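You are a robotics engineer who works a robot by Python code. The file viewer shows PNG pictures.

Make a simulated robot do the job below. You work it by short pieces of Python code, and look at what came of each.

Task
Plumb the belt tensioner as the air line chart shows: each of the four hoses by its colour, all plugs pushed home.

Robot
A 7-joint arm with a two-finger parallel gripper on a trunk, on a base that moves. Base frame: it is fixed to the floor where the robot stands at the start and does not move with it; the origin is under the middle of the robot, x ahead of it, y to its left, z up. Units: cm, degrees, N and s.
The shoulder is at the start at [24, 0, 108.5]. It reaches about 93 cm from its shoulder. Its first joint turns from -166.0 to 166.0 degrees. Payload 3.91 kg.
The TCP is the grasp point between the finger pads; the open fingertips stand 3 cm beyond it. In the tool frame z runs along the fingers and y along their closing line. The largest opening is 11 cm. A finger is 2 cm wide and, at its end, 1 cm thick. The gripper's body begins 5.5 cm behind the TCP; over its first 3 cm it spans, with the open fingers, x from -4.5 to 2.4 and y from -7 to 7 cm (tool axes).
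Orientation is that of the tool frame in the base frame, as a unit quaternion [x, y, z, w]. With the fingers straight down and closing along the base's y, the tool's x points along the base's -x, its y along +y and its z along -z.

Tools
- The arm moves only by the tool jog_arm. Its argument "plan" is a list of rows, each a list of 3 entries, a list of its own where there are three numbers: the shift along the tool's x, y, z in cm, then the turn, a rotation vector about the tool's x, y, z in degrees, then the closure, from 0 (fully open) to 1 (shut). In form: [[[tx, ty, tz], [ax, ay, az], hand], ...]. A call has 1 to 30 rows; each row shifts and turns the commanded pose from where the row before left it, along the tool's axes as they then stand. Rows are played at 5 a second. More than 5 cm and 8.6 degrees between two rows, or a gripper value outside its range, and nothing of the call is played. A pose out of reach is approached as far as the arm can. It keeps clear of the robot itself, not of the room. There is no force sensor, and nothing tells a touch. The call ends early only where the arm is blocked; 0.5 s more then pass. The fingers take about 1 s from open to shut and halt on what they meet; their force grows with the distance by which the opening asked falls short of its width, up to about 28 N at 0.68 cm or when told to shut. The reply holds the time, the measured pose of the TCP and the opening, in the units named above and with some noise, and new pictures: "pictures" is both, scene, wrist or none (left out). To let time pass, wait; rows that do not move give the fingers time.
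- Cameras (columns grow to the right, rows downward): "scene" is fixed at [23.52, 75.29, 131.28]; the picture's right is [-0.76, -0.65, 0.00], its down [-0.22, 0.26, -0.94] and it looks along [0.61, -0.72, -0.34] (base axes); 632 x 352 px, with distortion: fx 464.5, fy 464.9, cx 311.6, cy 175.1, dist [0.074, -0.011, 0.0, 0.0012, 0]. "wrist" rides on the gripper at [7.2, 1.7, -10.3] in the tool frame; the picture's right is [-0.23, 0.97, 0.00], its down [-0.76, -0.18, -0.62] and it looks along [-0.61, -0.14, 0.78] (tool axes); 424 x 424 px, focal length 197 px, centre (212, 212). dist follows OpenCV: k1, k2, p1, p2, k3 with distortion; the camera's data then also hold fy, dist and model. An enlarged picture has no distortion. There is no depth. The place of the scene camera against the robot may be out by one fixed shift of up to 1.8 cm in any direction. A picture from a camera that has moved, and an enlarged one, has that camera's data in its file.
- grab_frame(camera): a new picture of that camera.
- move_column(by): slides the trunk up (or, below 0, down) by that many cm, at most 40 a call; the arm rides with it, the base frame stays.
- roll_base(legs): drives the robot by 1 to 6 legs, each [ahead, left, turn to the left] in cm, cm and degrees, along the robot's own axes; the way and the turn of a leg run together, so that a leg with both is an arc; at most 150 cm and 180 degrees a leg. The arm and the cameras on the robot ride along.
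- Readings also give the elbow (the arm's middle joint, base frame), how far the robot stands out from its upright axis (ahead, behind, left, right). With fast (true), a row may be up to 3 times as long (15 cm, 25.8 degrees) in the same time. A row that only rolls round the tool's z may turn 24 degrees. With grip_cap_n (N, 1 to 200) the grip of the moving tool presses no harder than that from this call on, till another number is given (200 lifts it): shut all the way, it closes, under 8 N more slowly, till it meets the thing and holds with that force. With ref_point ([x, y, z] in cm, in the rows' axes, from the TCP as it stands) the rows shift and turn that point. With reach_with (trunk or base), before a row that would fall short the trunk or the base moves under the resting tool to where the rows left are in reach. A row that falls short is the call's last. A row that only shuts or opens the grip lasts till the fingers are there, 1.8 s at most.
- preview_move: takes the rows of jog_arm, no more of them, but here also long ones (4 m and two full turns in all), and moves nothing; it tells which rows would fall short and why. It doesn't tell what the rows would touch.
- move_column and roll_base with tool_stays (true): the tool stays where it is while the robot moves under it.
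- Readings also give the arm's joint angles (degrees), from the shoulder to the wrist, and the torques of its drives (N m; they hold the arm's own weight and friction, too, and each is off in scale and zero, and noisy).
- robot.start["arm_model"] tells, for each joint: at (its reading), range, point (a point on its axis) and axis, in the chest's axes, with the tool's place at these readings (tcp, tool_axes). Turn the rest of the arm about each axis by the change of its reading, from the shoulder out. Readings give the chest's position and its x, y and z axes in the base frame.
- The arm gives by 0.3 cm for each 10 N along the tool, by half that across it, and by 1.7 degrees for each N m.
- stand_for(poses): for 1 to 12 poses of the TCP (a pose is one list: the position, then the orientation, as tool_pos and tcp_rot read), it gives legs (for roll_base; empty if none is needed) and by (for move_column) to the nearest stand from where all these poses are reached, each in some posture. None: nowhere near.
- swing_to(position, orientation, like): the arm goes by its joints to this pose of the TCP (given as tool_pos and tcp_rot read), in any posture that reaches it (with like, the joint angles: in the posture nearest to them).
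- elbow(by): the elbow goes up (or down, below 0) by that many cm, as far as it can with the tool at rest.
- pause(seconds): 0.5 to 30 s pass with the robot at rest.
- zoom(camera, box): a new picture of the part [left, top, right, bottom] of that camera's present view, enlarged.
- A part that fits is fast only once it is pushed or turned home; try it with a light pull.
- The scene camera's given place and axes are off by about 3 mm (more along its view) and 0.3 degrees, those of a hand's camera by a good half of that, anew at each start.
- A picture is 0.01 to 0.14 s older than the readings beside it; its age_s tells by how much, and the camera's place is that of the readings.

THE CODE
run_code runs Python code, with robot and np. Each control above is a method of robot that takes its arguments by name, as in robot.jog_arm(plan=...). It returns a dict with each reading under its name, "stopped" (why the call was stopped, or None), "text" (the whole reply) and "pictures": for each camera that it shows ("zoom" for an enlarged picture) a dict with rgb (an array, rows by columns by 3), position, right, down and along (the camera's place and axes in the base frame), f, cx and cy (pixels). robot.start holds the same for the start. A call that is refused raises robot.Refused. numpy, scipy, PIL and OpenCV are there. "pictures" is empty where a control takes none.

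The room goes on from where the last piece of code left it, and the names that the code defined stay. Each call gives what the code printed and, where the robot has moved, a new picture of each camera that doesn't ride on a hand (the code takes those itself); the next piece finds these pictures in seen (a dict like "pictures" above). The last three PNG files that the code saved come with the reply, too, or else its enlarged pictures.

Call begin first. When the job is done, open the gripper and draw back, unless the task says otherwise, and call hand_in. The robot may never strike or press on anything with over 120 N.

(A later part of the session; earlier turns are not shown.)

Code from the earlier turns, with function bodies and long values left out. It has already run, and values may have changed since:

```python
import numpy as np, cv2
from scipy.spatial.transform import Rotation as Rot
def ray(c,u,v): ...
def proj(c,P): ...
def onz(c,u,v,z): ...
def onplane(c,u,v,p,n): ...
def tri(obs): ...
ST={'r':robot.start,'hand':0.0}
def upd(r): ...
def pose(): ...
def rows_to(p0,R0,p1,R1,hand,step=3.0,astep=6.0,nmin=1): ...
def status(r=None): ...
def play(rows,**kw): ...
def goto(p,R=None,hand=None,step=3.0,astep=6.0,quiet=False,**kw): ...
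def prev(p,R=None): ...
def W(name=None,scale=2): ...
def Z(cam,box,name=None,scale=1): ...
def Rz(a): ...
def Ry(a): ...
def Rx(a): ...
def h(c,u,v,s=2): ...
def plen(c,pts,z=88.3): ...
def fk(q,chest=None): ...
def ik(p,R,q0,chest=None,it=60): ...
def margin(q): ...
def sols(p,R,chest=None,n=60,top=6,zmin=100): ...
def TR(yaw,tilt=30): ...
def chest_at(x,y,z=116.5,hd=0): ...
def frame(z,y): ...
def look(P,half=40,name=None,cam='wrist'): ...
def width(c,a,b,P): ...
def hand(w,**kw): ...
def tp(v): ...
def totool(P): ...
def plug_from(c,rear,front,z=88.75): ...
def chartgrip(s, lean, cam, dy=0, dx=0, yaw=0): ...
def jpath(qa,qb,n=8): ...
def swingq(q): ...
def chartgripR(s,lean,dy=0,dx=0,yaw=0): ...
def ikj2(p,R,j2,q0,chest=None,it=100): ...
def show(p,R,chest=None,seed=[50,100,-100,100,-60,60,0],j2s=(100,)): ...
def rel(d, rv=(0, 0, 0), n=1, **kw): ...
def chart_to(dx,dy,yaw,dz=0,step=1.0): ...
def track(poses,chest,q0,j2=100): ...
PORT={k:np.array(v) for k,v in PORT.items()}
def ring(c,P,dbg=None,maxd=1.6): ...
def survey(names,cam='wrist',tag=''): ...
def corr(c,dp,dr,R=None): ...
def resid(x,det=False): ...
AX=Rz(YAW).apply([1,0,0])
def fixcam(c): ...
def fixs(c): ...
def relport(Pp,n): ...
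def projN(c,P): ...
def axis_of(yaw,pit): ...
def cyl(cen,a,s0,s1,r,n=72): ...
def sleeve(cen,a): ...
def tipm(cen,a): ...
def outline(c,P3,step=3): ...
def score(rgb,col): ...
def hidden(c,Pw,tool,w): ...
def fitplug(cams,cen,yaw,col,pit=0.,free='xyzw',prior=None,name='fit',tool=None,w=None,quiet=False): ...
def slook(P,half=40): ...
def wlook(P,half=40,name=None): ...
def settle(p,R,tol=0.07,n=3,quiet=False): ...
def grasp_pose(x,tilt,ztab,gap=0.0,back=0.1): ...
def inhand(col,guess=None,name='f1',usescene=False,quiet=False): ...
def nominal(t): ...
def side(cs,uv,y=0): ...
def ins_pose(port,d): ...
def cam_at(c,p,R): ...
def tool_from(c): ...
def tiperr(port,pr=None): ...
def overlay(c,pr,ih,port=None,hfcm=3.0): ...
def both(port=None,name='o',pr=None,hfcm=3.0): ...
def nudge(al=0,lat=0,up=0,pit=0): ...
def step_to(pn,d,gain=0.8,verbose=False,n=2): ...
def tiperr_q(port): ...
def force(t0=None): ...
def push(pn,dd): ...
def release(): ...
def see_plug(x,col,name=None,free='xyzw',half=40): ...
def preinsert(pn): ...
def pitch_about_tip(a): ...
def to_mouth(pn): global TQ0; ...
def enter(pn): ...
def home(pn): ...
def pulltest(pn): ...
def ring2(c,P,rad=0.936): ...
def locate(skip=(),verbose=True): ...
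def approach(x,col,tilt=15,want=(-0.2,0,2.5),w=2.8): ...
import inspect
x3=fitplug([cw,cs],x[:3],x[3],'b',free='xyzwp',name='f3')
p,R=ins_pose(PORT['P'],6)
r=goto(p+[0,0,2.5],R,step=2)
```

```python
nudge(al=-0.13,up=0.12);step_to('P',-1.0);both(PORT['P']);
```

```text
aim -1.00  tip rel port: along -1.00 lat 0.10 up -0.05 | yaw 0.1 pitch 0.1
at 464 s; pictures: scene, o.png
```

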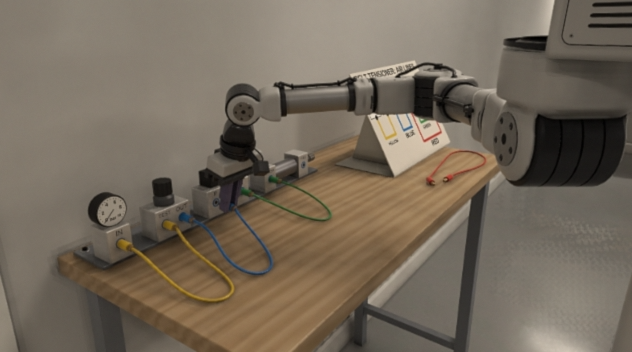

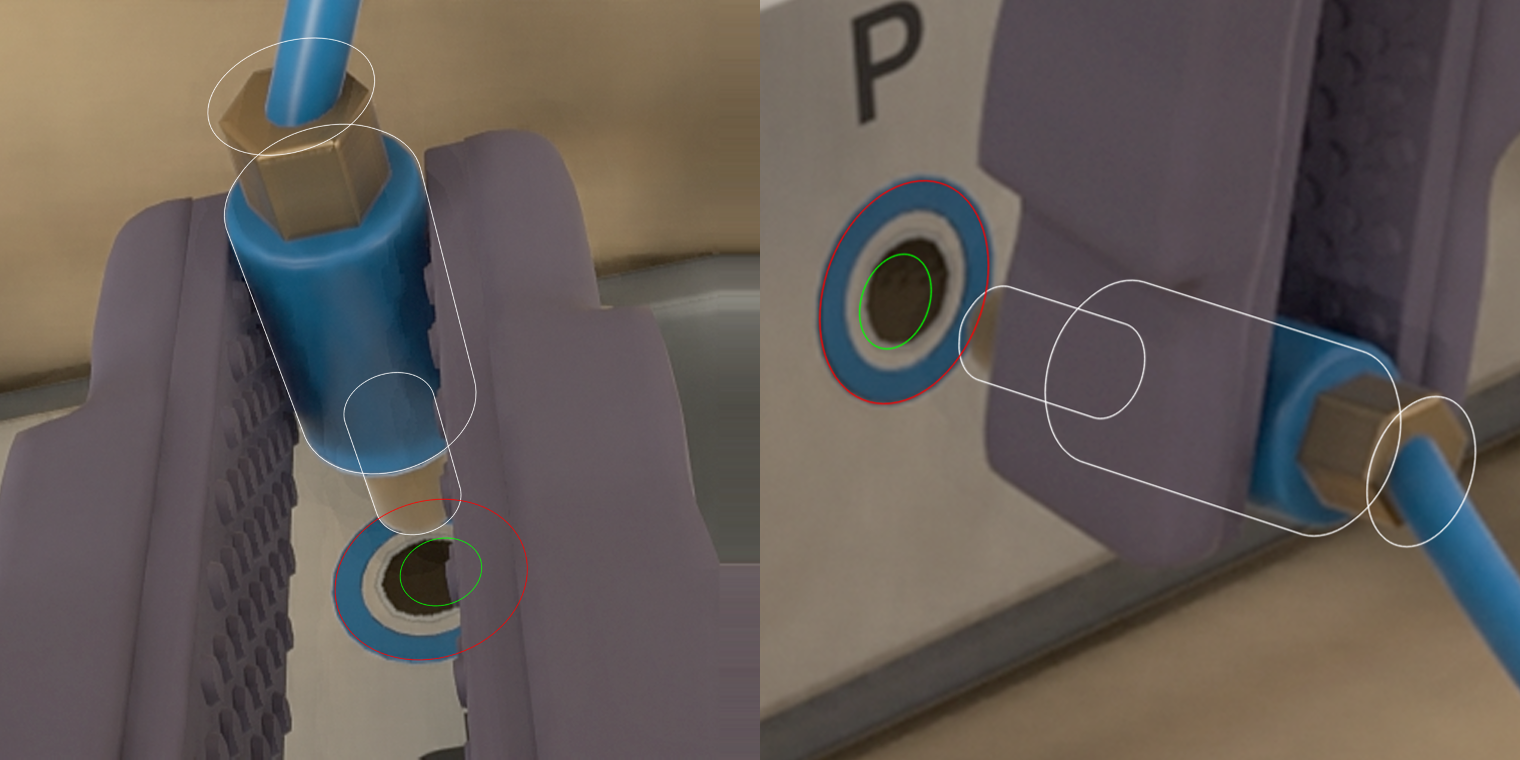

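```python
nudge(al=-0.05,up=0.04)
if to_mouth('P') and enter('P'):
    home('P');pulltest('P')
both(PORT['P']);status()
```

```text
tip rel port: along -1.05 lat 0.10 up -0.01 | yaw 0.1 pitch 0.1
aim -0.80  tip rel port: along -0.82 lat -0.04 up 0.02 | yaw 0.1 pitch 0.0
aim -0.50  tip rel port: along -0.52 lat 0.02 up 0.01 | yaw 0.1 pitch 0.0
aim -0.25  tip rel port: along -0.27 lat -0.01 up 0.00 | yaw 0.1 pitch -0.0
aim 0.10  tip rel port: along 0.15 lat 0.02 up -0.02 | yaw 0.1 pitch 0.1
    F [-0.37  0.06  0.43]
aim 0.40  tip rel port: along 0.34 lat -0.02 up -0.01 | yaw 0.1 pitch -0.0
    F [1.72 1.58 0.36]
aim 0.70  tip rel port: along 0.53 lat -0.02 up -0.00 | yaw -0.0 pitch -0.1
    F [5.87 1.34 0.63]
cmd +0.30  tip rel port: along 0.84 lat -0.02 up -0.00 | yaw 0.0 pitch -0.3
    F [6.97 0.73 0.74]
cmd +0.30  tip rel port: along 0.96 lat -0.03 up 0.00 | yaw 0.1 pitch -0.4
    F [11.55  1.36  0.77]
cmd +0.30  tip rel port: along 1.30 lat -0.03 up -0.00 | yaw 0.2 pitch -0.4
    F [11.69  1.22  1.05]
cmd +0.20  tip rel port: along 1.44 lat -0.03 up 0.00 | yaw -0.0 pitch -0.4
    F [13.    1.92  0.97]
cmd +0.20  tip rel port: along 1.45 lat -0.03 up -0.00 | yaw 0.1 pitch -0.7
    F [18.48  1.7   1.26]
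cmd +0.20  tip rel port: along 1.46 lat -0.03 up -0.02 | yaw 0.0 pitch -1.1
    F [24.3   2.6   1.21]
cmd -0.30  tip rel port: along 1.47 lat -0.03 up -0.01 | yaw 0.2 pitch -0.6
    F [14.81  1.78  1.57]
cmd -0.30  tip rel port: along 1.47 lat -0.03 up -0.01 | yaw 0.1 pitch -0.3
    F [8.91 0.88 1.46]
cmd -0.30  tip rel port: along 1.46 lat -0.03 up 0.01 | yaw 0.1 pitch 0.4
    F [-2.17 -0.95  0.63]
cmd -0.20  tip rel port: along 1.45 lat -0.02 up 0.00 | yaw 0.0 pitch 0.7
    F [-9.99 -1.01  1.89]
t 482.7 pos [96.73, 17.87, 94.32] q [-0.044, 0.99, 0.005, 0.137] open 1.35 J [46.8, 88.7, -92.8, 91.5, 78.0, -75.3, 41.7] elb [63.16, -5.88, 116.12] stopped None
at 483 s; pictures: scene, o.png
```

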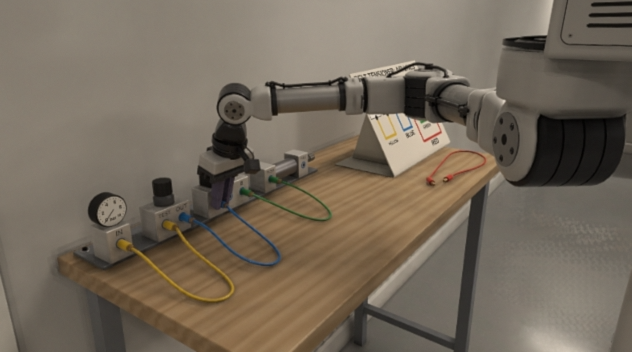

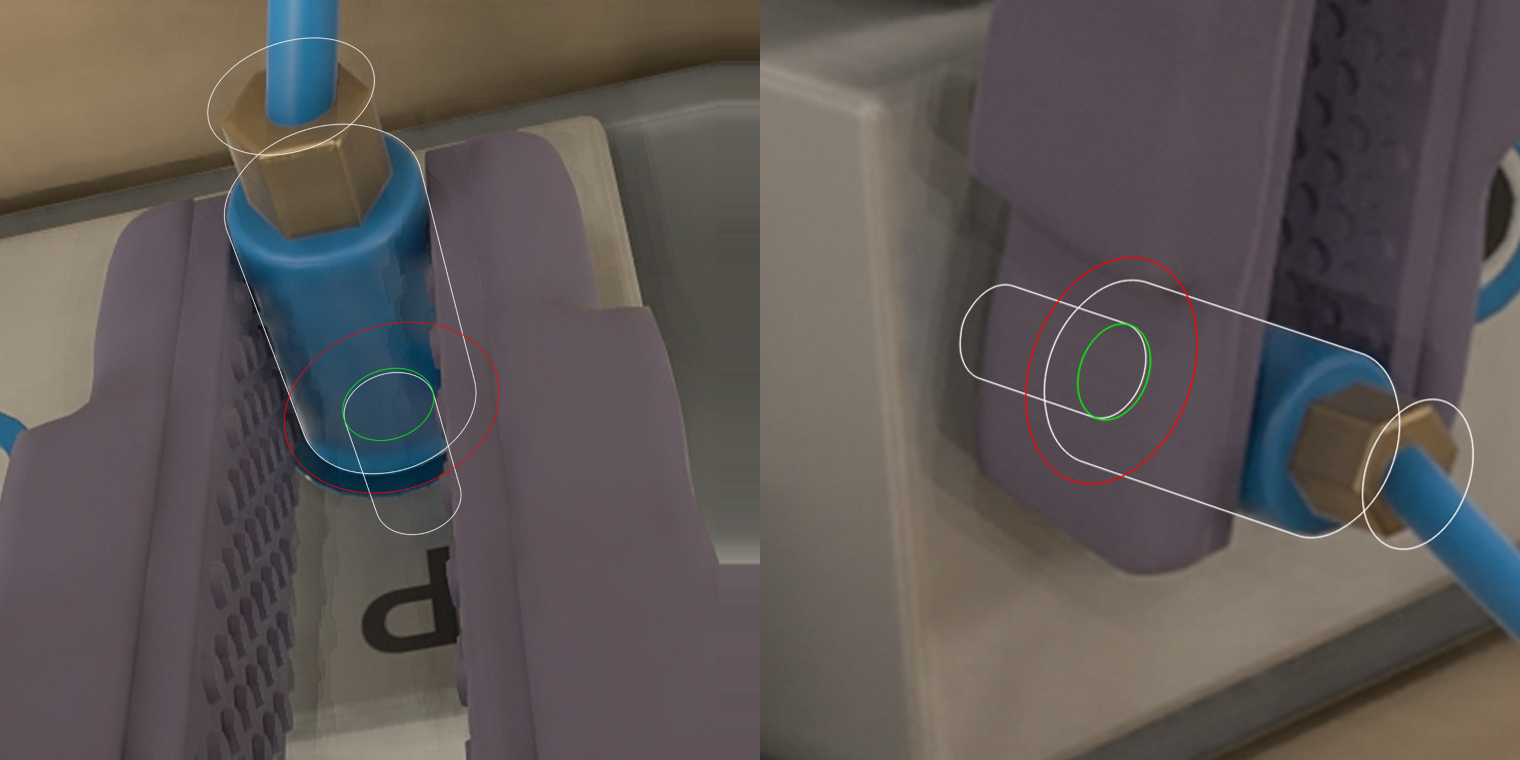

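```python
rel(0.28*AX); release(); PLUGGED=['PUSH','IN','B','TEST','OUT','P']
r=goto(np.array([80,8,108.]),TR(40,12))
c=W('w')
print(ST['r']['text'])
```

```text
t 485.8 pos [93.0, 17.5, 100.31] q [-0.046, 0.99, 0.002, 0.133] open 2.84 J [51.1, 93.8, -88.1, 99.4, 83.1, -80.6, 44.4] elb [61.54, -7.59, 119.02] stopped None
t 487.4 pos [79.82, 8.0, 107.77] q [-0.34, 0.934, 0.038, 0.1] open 2.84 J [76.1, 94.7, -75.6, 116.2, 100.3, -88.5, 2.3] elb [48.22, -15.85, 120.26] stopped None
time: 487.4
tool_pos: [79.82, 8.0, 107.77]
tcp_rot: [-0.34, 0.934, 0.038, 0.1]
opening: 2.84
joint angles: [76.1, 94.7, -75.6, 116.2, 100.3, -88.5, 2.3]
joint torques: [-0.34, 15.53, 8.07, -1.56, 0.17, 0.11, 0.07]
elbow: [48.22, -15.85, 120.26]
joints allow a turn about the tool's z of: [170.0, -170.0]
trunk travel left (down, up): [-68.5, -0.3]
robot x, y, heading: [11.96, 17.66, 0.7]
stands out: [72.4, 34.0, 34.0, 40.6]
chest position: [25.85, 17.83, 116.72]
chest axes: [[1.0, 0.0089, -0.0001], [-0.0089, 1.0, 0.0], [0.0001, 0.0, 1.0]]
at 487 s; pictures: scene, w.png
```

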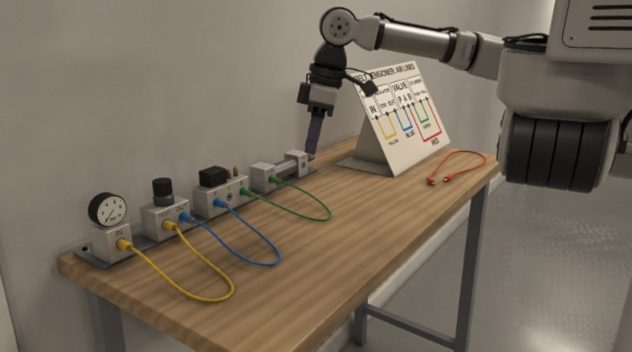

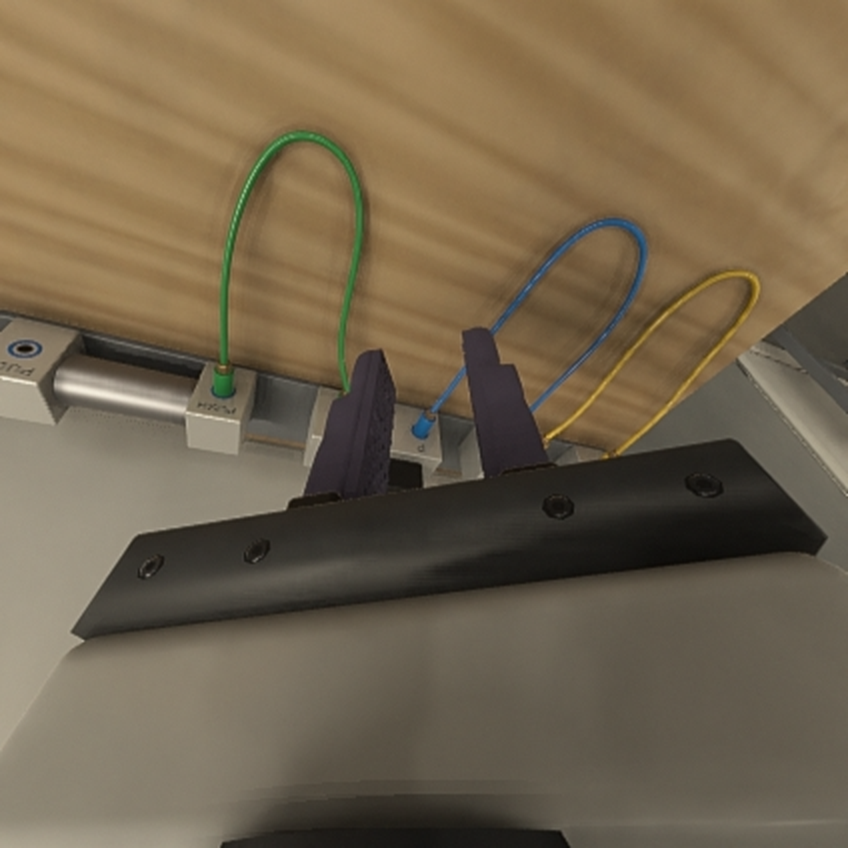

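```python
q0=ST['r']['joint angles']
for bx,by in [(10,-10),(10,-20),(10,-28),(6,-20)]:
    print('base',bx,by)
    track([((bx+68,by-9.6,107.8),TR(40,12)),((74,-34,104),TR(110,15)),((75,-32.5,91.2),TR(128,15)),((71.3,-38,91.2),TR(98,15)),((71.3,-38,100),TR(98,15)),((85,-14,100),TR(5,15)),((99.3,-13.7,94.5),TR(5,15)),((90,10,100),TR(5,15))],chest_at(bx,by),q0)
```

```text
base 10 -10
    [ 78. -20. 108.] m24 [ 76. 100. -79. 116. 104. -84.   2.] elbow [ 46. -44. 123.]
    [ 74. -34. 104.] m23 [ 86. 100. -88. 101. 115. -92. -95.] elbow [ 40. -45. 123.]
    [ 75. -32.  91.] m24 [  78.  100. -107.   99.  112.  -77. -113.] elbow [ 45. -44. 122.]
    [ 71. -38.  91.] m24 [  90.  100. -107.  102.  113.  -72.  -93.] elbow [ 38. -46. 122.]
    [ 71. -38. 100.] m24 [ 92. 100. -93. 102. 114. -85. -90.] elbow [ 36. -46. 123.]
    [ 85. -14. 100.] m24 [ 62. 100. -92. 112.  88. -74.  47.] elbow [ 54. -40. 123.]
    [ 99. -14.  94.] m24 [  42.  100. -106.   79.   95.  -64.   32.] elbow [ 63. -31. 122.]
    [ 90.  10. 100.] m24 [ 26. 100. -95.  94.  86. -78.  64.] elbow [ 68. -22. 122.]
base 10 -20
    [ 78. -30. 108.] m24 [ 76. 100. -79. 116. 104. -84.   2.] elbow [ 46. -54. 123.]
    [ 74. -34. 104.] m24 [ 81. 100. -86. 111. 116. -87. -80.] elbow [ 43. -54. 123.]
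    [ 75. -32.  91.] m24 [  73.  100. -106.  109.  110.  -74.  -99.] elbow [ 48. -53. 122.]
    [ 71. -38.  91.] m24 [  86.  100. -105.  114.  108.  -68.  -77.] elbow [ 40. -55. 122.]
    [ 71. -38. 100.] m24 [ 89. 100. -91. 115. 113. -80. -75.] elbow [ 38. -55. 123.]
    [ 85. -14. 100.] m24 [ 49. 100. -92. 112.  86. -77.  59.] elbow [ 60. -45. 123.]
    [ 99. -14.  94.] m24 [  32.  100. -106.   78.   93.  -65.   42.] elbow [ 66. -36. 122.]
    [ 90.  10. 100.] m24 [ 11. 100. -97.  83.  87. -79.  68.] elbow [ 70. -23. 122.]
base 10 -28
    [ 78. -38. 108.] m24 [ 76. 100. -79. 116. 104. -84.   2.] elbow [ 46. -62. 123.]
    [ 74. -34. 104.] m24 [ 74. 100. -85. 117. 115. -84. -68.] elbow [ 47. -61. 123.]
    [ 75. -32.  91.] m24 [  65.  100. -105.  113.  109.  -71.  -87.] elbow [ 52. -59. 122.]
    [ 71. -38.  91.] m24 [  80.  100. -105.  121.  105.  -65.  -63.] elbow [ 43. -63. 122.]
    [ 71. -38. 100.] m24 [ 83. 100. -90. 122. 112. -77. -62.] elbow [ 42. -63. 123.]
    [ 85. -14. 100.] m24 [ 38. 100. -92. 109.  85. -79.  67.] elbow [ 64. -47. 123.]
    [ 99. -14.  94.] m24 [  22.  100. -107.   74.   93.  -66.   47.] elbow [ 68. -38. 122.]
    [ 90.  10. 100.] m24 [ -2. 100. -99.  70.  89. -79.  67.] elbow [ 69. -23. 122.]
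base 6 -20
    [ 74. -30. 108.] m24 [ 76. 100. -79. 116. 104. -84.   2.] elbow [ 42. -54. 123.]
    [ 74. -34. 104.] m24 [ 75. 100. -87. 103. 115. -88. -81.] elbow [ 43. -53. 123.]
    [ 75. -32.  91.] m24 [  67.  100. -107.  101.  113.  -74. -101.] elbow [ 47. -51. 122.]
    [ 71. -38.  91.] m24 [  80.  100. -106.  107.  111.  -68.  -78.] elbow [ 39. -55. 122.]
    [ 71. -38. 100.] m24 [ 83. 100. -92. 108. 113. -81. -76.] elbow [ 38. -55. 123.]
    [ 85. -14. 100.] m24 [ 45. 100. -93. 103.  87. -76.  54.] elbow [ 57. -43. 123.]
    [ 99. -14.  94.] m24 [  26.  100. -110.   66.   99.  -64.   34.] elbow [ 64. -32. 122.]
    [ 90.  10. 100.] m24 [  7. 100. -99.  72.  89. -77.  61.] elbow [ 66. -21. 122.]
at 487 s; pictures: none, as the robot has not moved
```

```python
r=goto(np.array([76,10,106.]),TR(60,12))
r=upd(robot.roll_base(legs=[[-1,-25.5,0]]));status(r);print(r['robot x, y, heading'])
r=goto(np.array([73,-30,103.]),TR(105,15))
c=W('w')
```

```text
t 488.6 pos [76.09, 10.05, 106.25] q [-0.497, 0.862, 0.052, 0.09] open 2.84 J [77.9, 91.0, -75.5, 122.4, 101.6, -90.1, -13.8] elb [46.85, -16.29, 118.4] stopped None
t 491.0 pos [75.64, -15.68, 106.16] q [-0.499, 0.861, 0.053, 0.089] open 2.84 J [77.9, 91.1, -75.6, 122.3, 101.6, -90.1, -13.7] elb [46.39, -42.16, 118.31] stopped None
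[11.62, -8.54, 0.9]
t 493.1 pos [72.89, -29.84, 103.31] q [0.788, -0.602, -0.102, -0.079] open 2.84 J [88.6, 86.3, -78.1, 108.2, 105.3, -100.7, -82.1] elb [40.17, -43.65, 115.27] stopped None
at 493 s; pictures: scene, w.png
```

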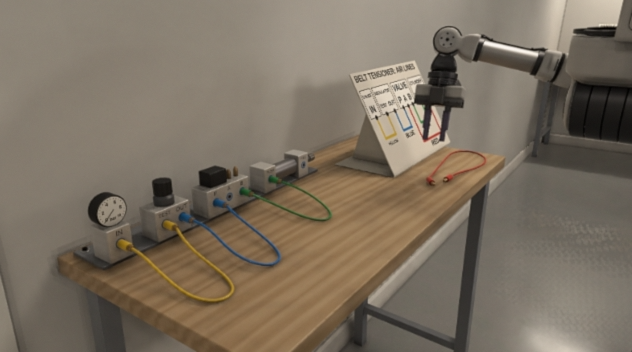

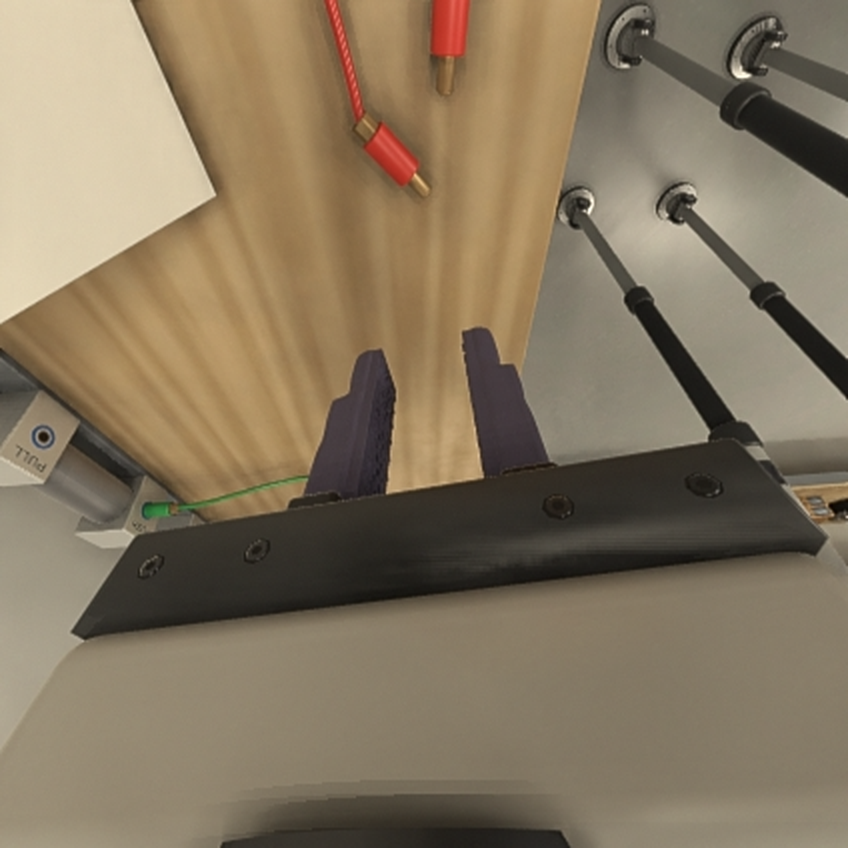

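```python
cen,yaw=plug_from(c,(377,138),(407,174))
x=np.r_[cen,yaw,0]
r=goto(x[:3]-TR(yaw,15).apply([-0.2,0,2.5])+[0,0,4],TR(yaw,15),step=2)
upd(robot.pause(seconds=0.5))
x=see_plug(x,'r','f1',free='xyw');print(x)
cw=cam_at(look(x[:3],40),*pose());cs=slook(x[:3],30)
x2=fitplug([cw],x[:3],x[3],'r',free='xyzwp',name='f2')
c=W('w')
```

```text
rear [ 74.46 -32.73  88.75] front [ 73.   -31.19  88.75] len 2.13 yaw 133.6
t 494.6 pos [74.13, -32.38, 94.95] q [0.91, -0.392, -0.122, -0.054] open 2.84 J [84.8, 85.5, -88.8, 100.5, 99.7, -98.8, -115.7] elb [42.24, -43.17, 113.6] stopped None
[ 73.63 -31.92  88.75 137.09   0.  ]
plug centre [ 73.7  -32.01  88.88] yaw 137.1 pitch 0.2 n 131 med res 0.002
at 495 s; pictures: scene, f1.png, f2.png, w.png
```

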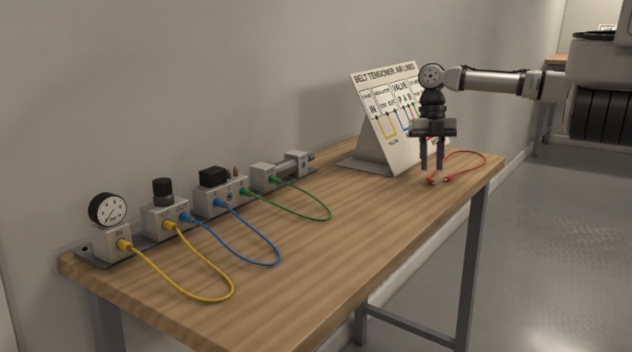

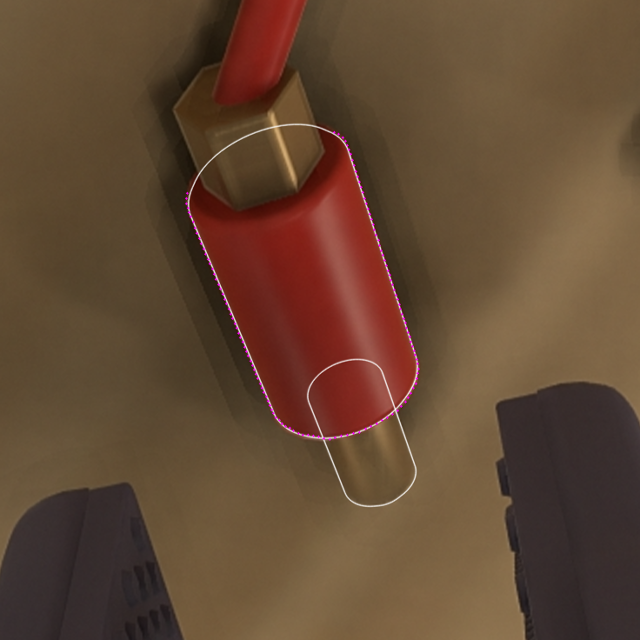

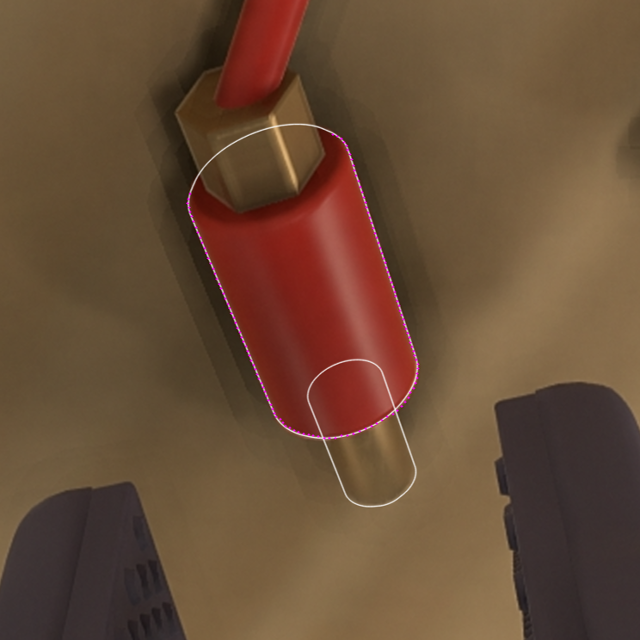

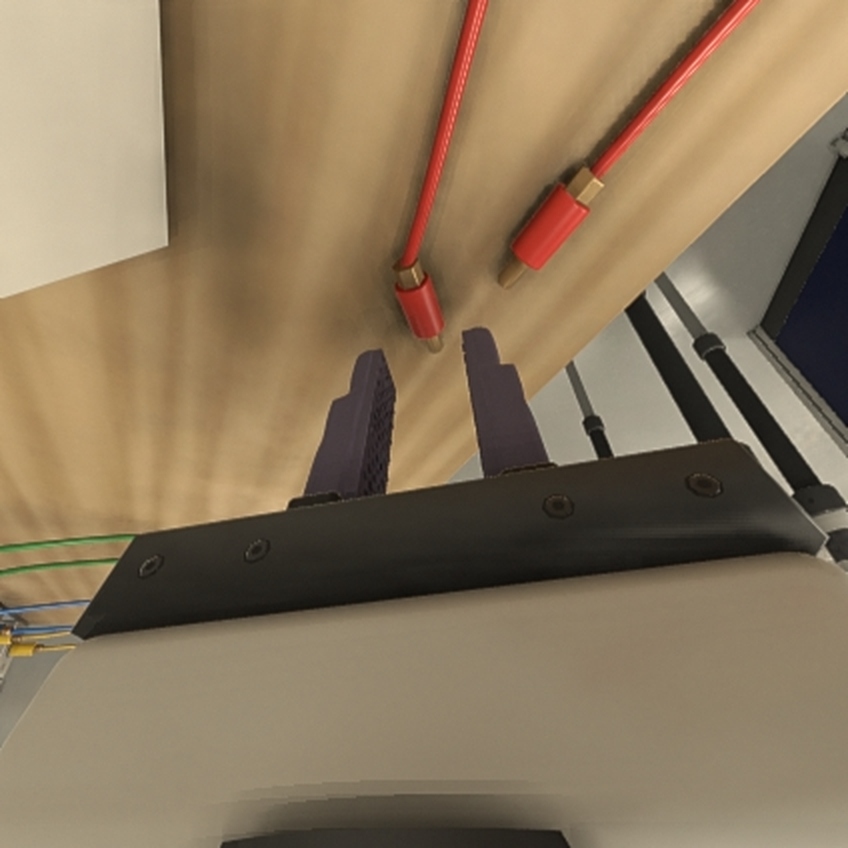

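```python
print(onz(*h(c,506,287),88.8),totool(onz(*h(c,506,287),88.8)))
src=inspect.getsource(approach).replace("w=2.8):","w=2.8,z=88.76):").replace("x[2]=88.76","x[2]=z").replace("def approach","def approach2")
exec(src)
x=approach2(x2,'r',w=2.5,z=88.86);c=W('w')
```

```text
[ 70.97 -34.52  88.8 ] [1.05 3.7  5.88]
plug [ 73.77 -32.04  88.86 136.97] in tool [0.67 0.05 5.37] to go [ 0.05 -0.11 -2.99] dyaw 0.0
plug [ 73.66 -31.8   88.86 136.99] in tool [-0.21 -0.03  3.58] to go [-0.19  0.22 -1.04] dyaw 0.0
plug [ 73.74 -31.99  88.86 137.07] in tool [-0.04 -0.06  2.65] to go [ 0.13 -0.03 -0.18] dyaw 0.1
plug [ 73.85 -32.25  88.86 137.04] in tool [ 0.04 -0.05  2.42] to go [ 0.22 -0.13  0.02] dyaw 0.1
plug [ 73.87 -32.11  88.86 137.04] in tool [-0.21 -0.08  2.39] to go [0.07 0.04 0.11] dyaw 0.1
with free range [-0.26  0.03  2.72]
expected in hand [-0.3   0.    2.78] tilt 14.8
t 504.2 pos [74.5, -32.72, 91.47] q [0.923, -0.364, -0.12, -0.047] open 2.45 J [84.1, 83.2, -91.9, 99.3, 95.7, -96.8, -120.2] elb [42.66, -42.94, 112.02] stopped None
at 504 s; pictures: scene, f1.png, w.png
```

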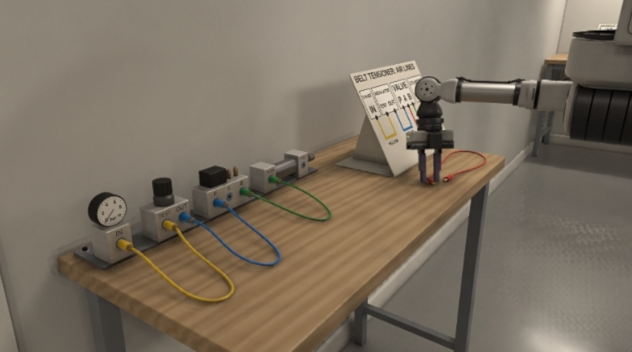

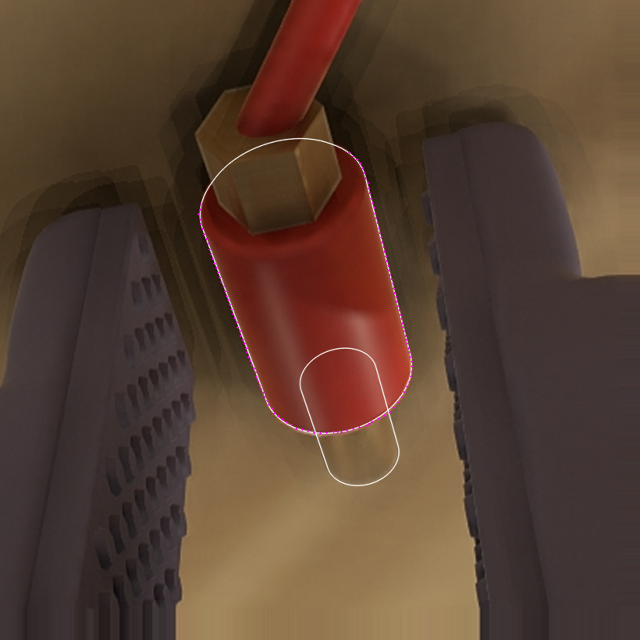

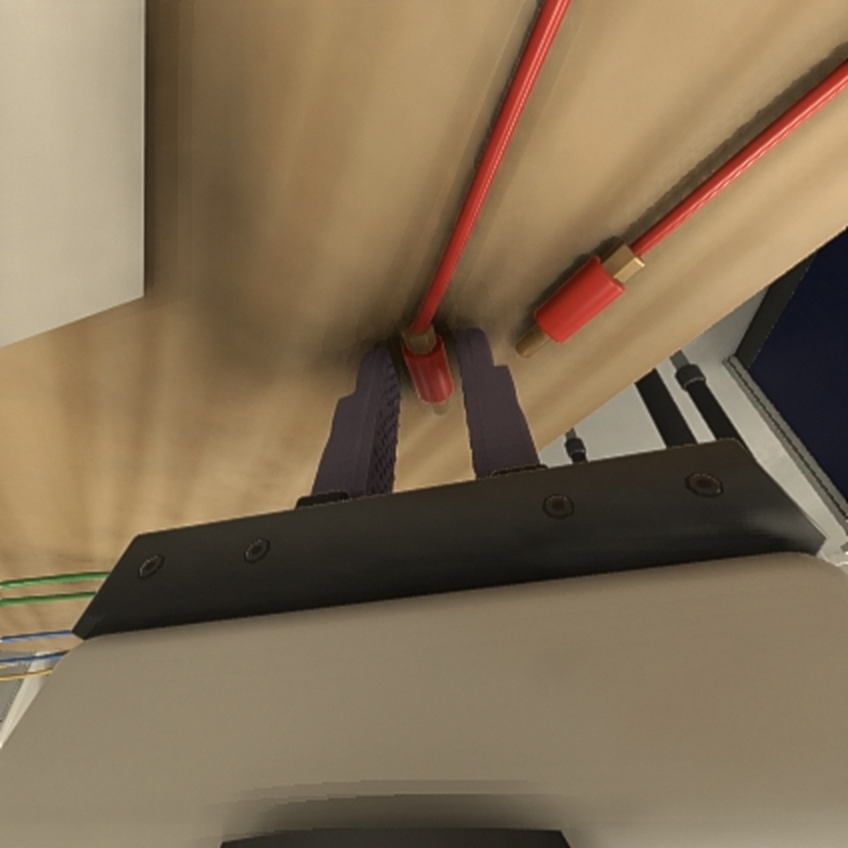

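```python
def avgpose(n=5):
    P=[];Q=[]
    for i in range(n):
        upd(robot.pause(seconds=0.5));p,R=pose();P.append(p);Q.append(R.as_quat())
    return np.mean(P,0),Rot.from_quat(Q).mean()
pr=avgpose();print(pr[0])
cw=cam_at(look(x[:3],40),*pr)
for fr in ('xyw','xyzw'):
    xx=fitplug([cw],np.r_[x[:2],88.86],x[3],'r',free=fr,name='f2',tool=pr);print(pr[1].inv().apply(xx[:3]-pr[0]))
```

```text
[ 74.49 -32.72  91.47]
plug centre [ 73.75 -32.05  88.86] yaw 137.1 pitch 0.0 n 126 med res 0.004
[-0.3   0.02  2.78]
plug centre [ 73.78 -32.09  88.91] yaw 137.1 pitch 0.0 n 126 med res 0.003
[-0.26  0.02  2.71]
at 507 s; pictures: scene, f2.png
```

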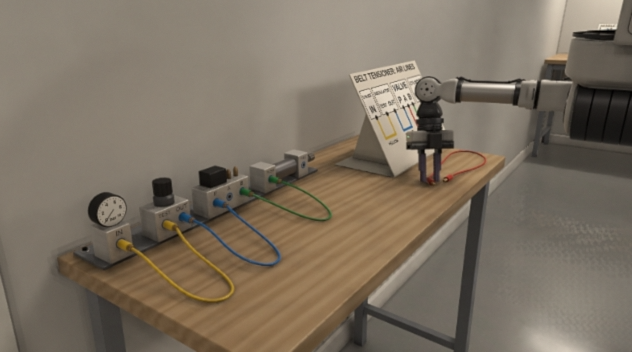

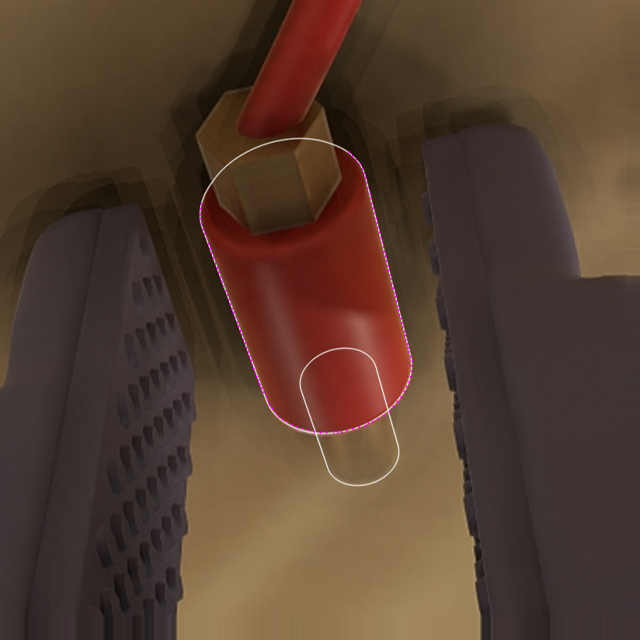

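```python
rel([0,0,-0.22],n=2);upd(robot.pause(seconds=0.5))
pr=pose();cw=cam_at(look(x[:3],40),*pr)
xx=fitplug([cw],np.r_[x[:2],88.86],x[3],'r',free='xyzw',name='f2',tool=pr);cc=pr[1].inv().apply(xx[:3]-pr[0]);print(cc)
cc[1]=0;ST['ih']=(cc,ST['ih'][1])
r=hand(0);status(r)
r=rel([0,0,3],n=3);upd(robot.pause(seconds=0.5));status()
both(None,'o',pr=pose());c=W('w')
```

```text
plug centre [ 73.85 -32.07  88.94] yaw 137.0 pitch 0.0 n 126 med res 0.003
[-0.33  0.02  2.48]
t 508.6 pos [74.57, -32.7, 91.24] q [0.924, -0.359, -0.12, -0.046] open 1.35 J [84.0, 83.0, -92.1, 99.3, 95.4, -96.7, -120.7] elb [42.82, -42.66, 112.18] stopped None
t 510.2 pos [74.38, -32.67, 94.14] q [0.924, -0.359, -0.12, -0.046] open 1.35 J [84.2, 84.7, -89.2, 99.9, 97.7, -99.2, -120.0] elb [42.85, -43.3, 113.14] stopped None
at 510 s; pictures: scene, f2.png, o.png, w.png
```

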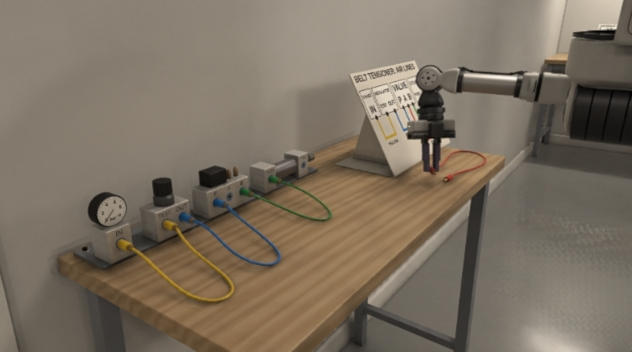

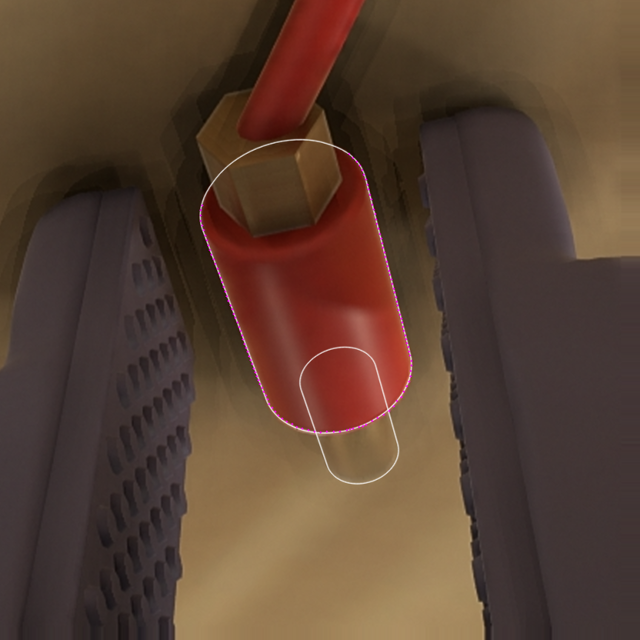

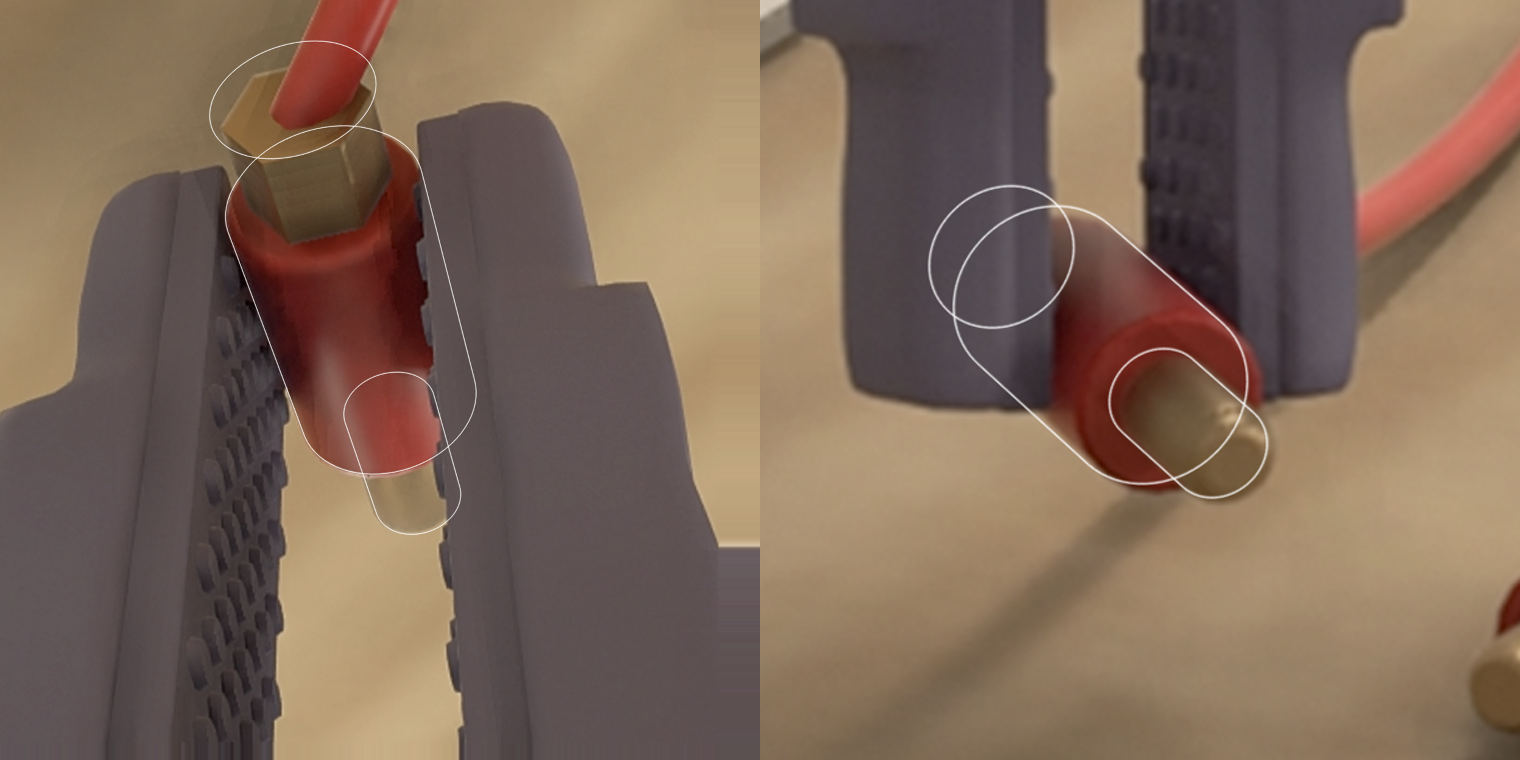

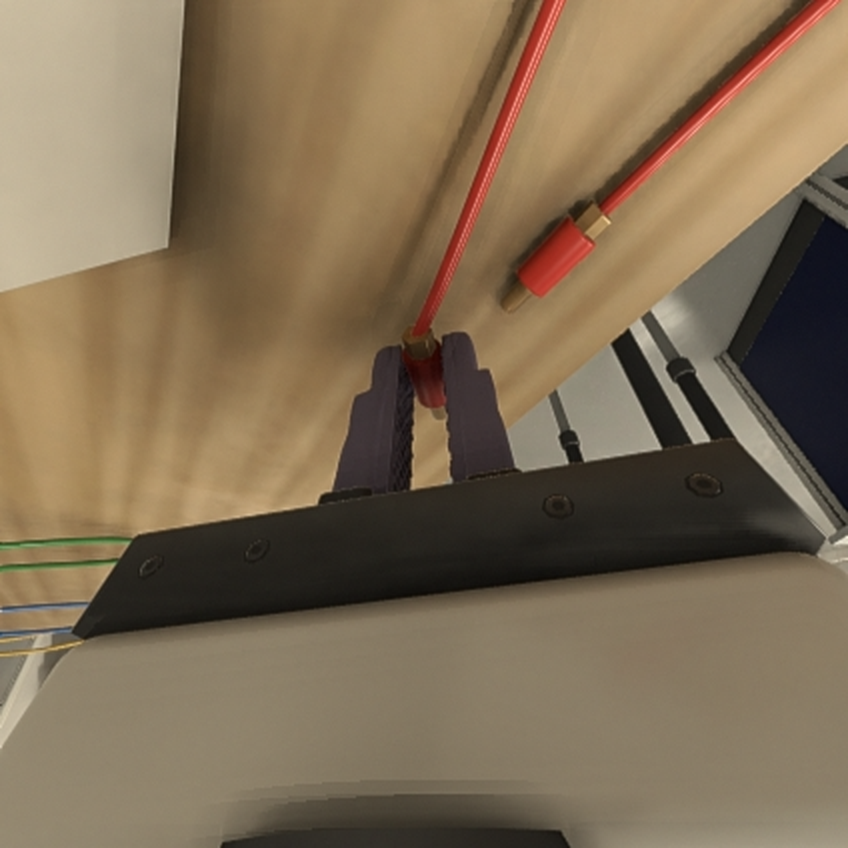

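```python
r=goto(np.array([77.5,-24,94.5]),TR(100,15),step=1.2,astep=5)
Z('scene',[330,100,530,212],'s',2);
```

```text
t 512.2 pos [77.76, -24.05, 94.55] q [0.757, -0.641, -0.1, -0.084] open 1.35 J [80.5, 83.4, -88.1, 106.9, 98.6, -89.2, -72.4] elb [44.69, -42.43, 112.27] stopped None
at 512 s; pictures: scene, s.png
```

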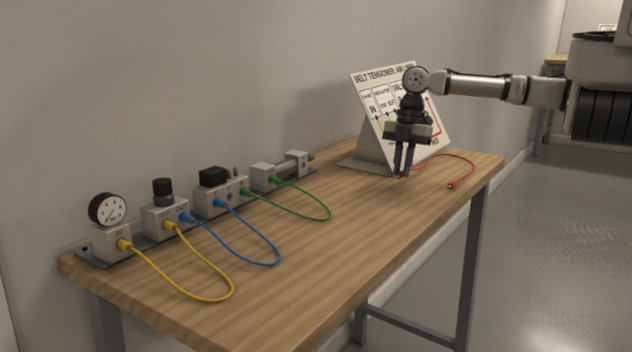

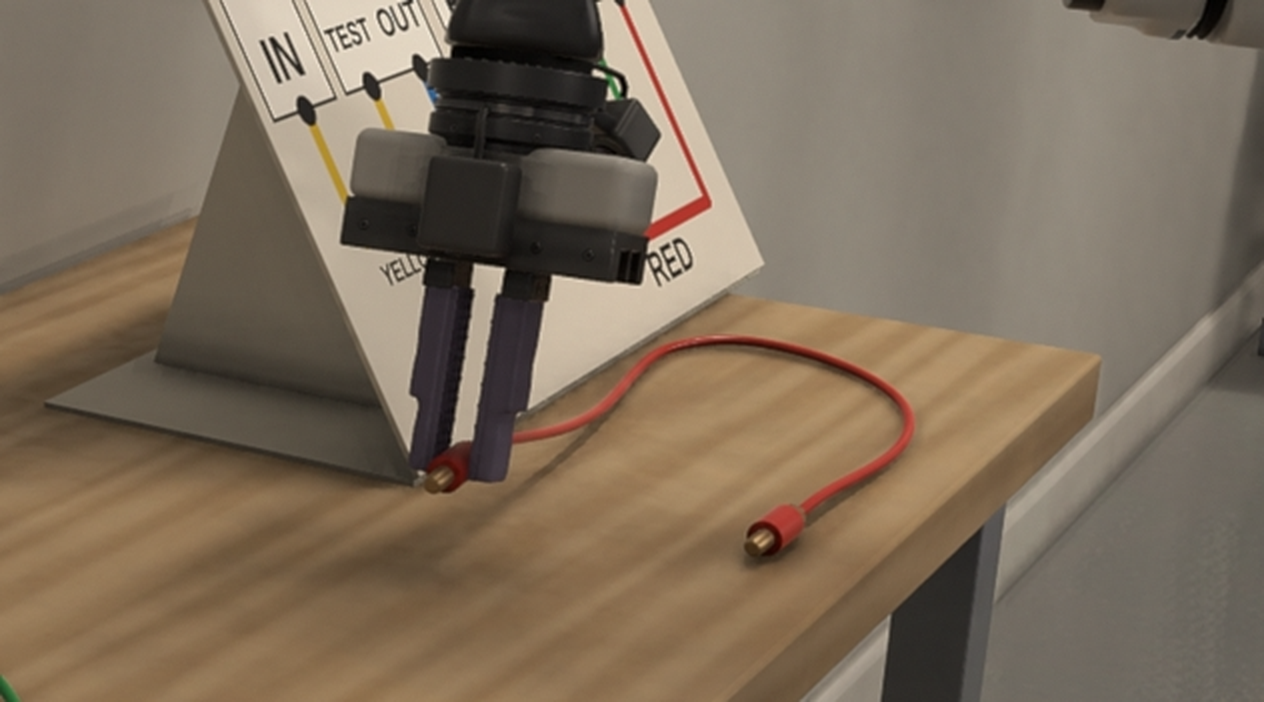

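```python
cs=fixs(Z('scene',[330,100,530,212]))
for nm,uv,z in [('r2',(778,528),88.8),('edge',(850,580),88.0),('edge2',(740,690),88.0),('h',(905,435),88.3),('h',(860,370),88.3),('h',(735,340),88.3),('h',(650,360),88.3),('chartFL',(418,483),88.1),('BL',(47,405),88.1),('gus',(157,362),88.3)]:
    print(nm,onz(*h(cs,*uv),z))
```

```text
r2 [ 68.29 -33.47  88.8 ]
edge [ 64.45 -31.87  88.  ]
edge2 [ 63.05 -18.98  88.  ]
h [ 69.54 -49.63  88.3 ]
h [ 75.05 -57.6   88.3 ]
h [ 81.82 -58.29  88.3 ]
h [ 83.52 -52.51  88.3 ]
chartFL [ 83.27 -30.35  88.1 ]
BL [102.03 -28.44  88.1 ]
gus [101.64 -36.68  88.3 ]
at 512 s; pictures: 1673_zoom.png
```

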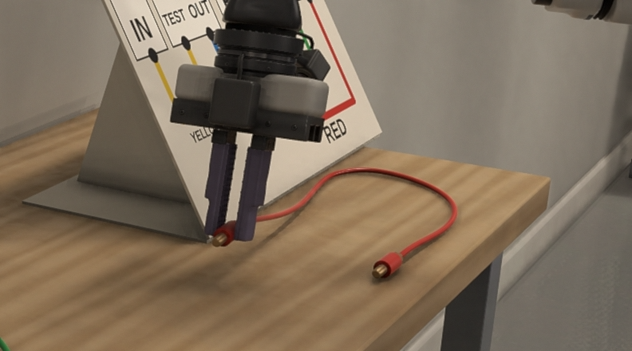

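```python
r=goto(np.array([84,-20,94.5]),TR(75,15),step=0.8,astep=4)
cs=fixs(Z('scene',[330,100,530,212],'s',2));
```

```text
t 514.9 pos [83.79, -19.97, 94.58] q [-0.607, 0.784, 0.08, 0.103] open 1.35 J [72.1, 83.2, -87.7, 102.8, 94.4, -83.0, -44.7] elb [50.03, -40.65, 112.11] stopped None
at 515 s; pictures: scene, s.png
```

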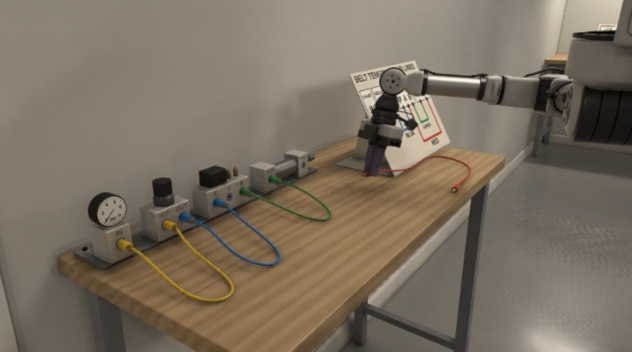

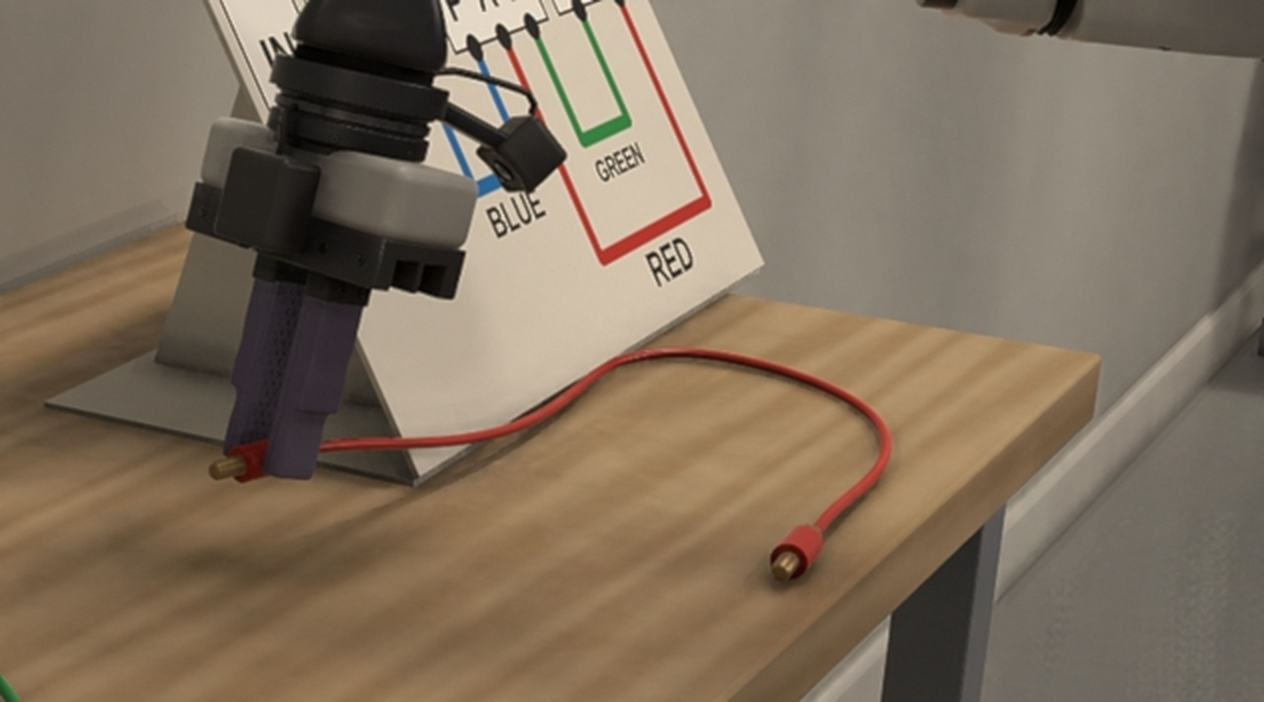

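```python
print(onz(*h(cs,797,548),88.8))
r=rel([-0.5,-1.0,-3.2],n=6);upd(robot.pause(seconds=0.5));status()
cs=fixs(Z('scene',[330,100,530,212],'s',2));
```

```text
[ 66.73 -31.83  88.8 ]
t 517.2 pos [83.29, -20.86, 91.07] q [-0.607, 0.784, 0.08, 0.103] open 1.35 J [73.5, 81.1, -90.8, 102.4, 92.0, -80.8, -46.6] elb [49.12, -40.68, 110.64] stopped None
at 517 s; pictures: scene, s.png
```

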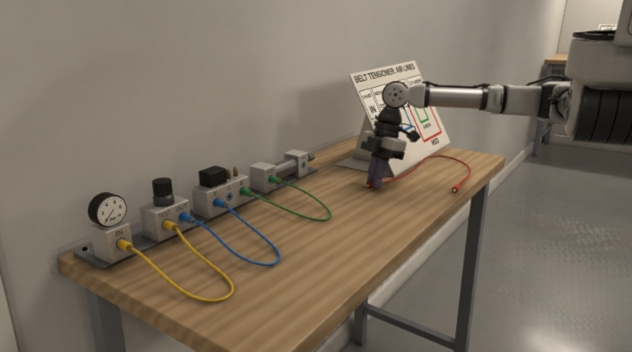

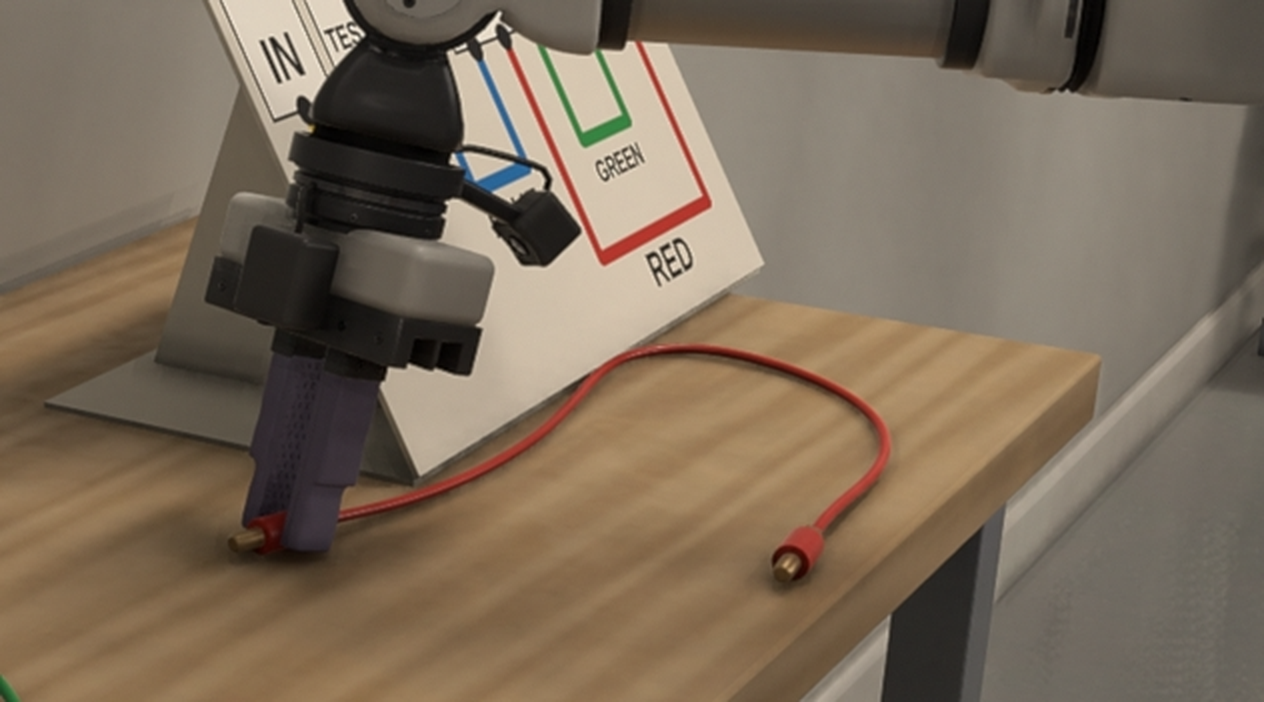

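```python
hand(2.8);upd(robot.pause(seconds=0.5));r=rel([0,0,7],n=5)
r=goto(np.array([68,-33,101.]),TR(115,15),step=2)
c=W('w');cs=fixs(Z('scene',[330,100,530,212],'s',2));
```

```text
t 522.6 pos [67.89, -32.81, 100.99] q [0.836, -0.533, -0.108, -0.072] open 2.84 J [96.9, 89.1, -82.2, 111.9, 107.1, -99.3, -97.0] elb [34.83, -44.07, 115.82] stopped None
at 523 s; pictures: scene, w.png, s.png
```

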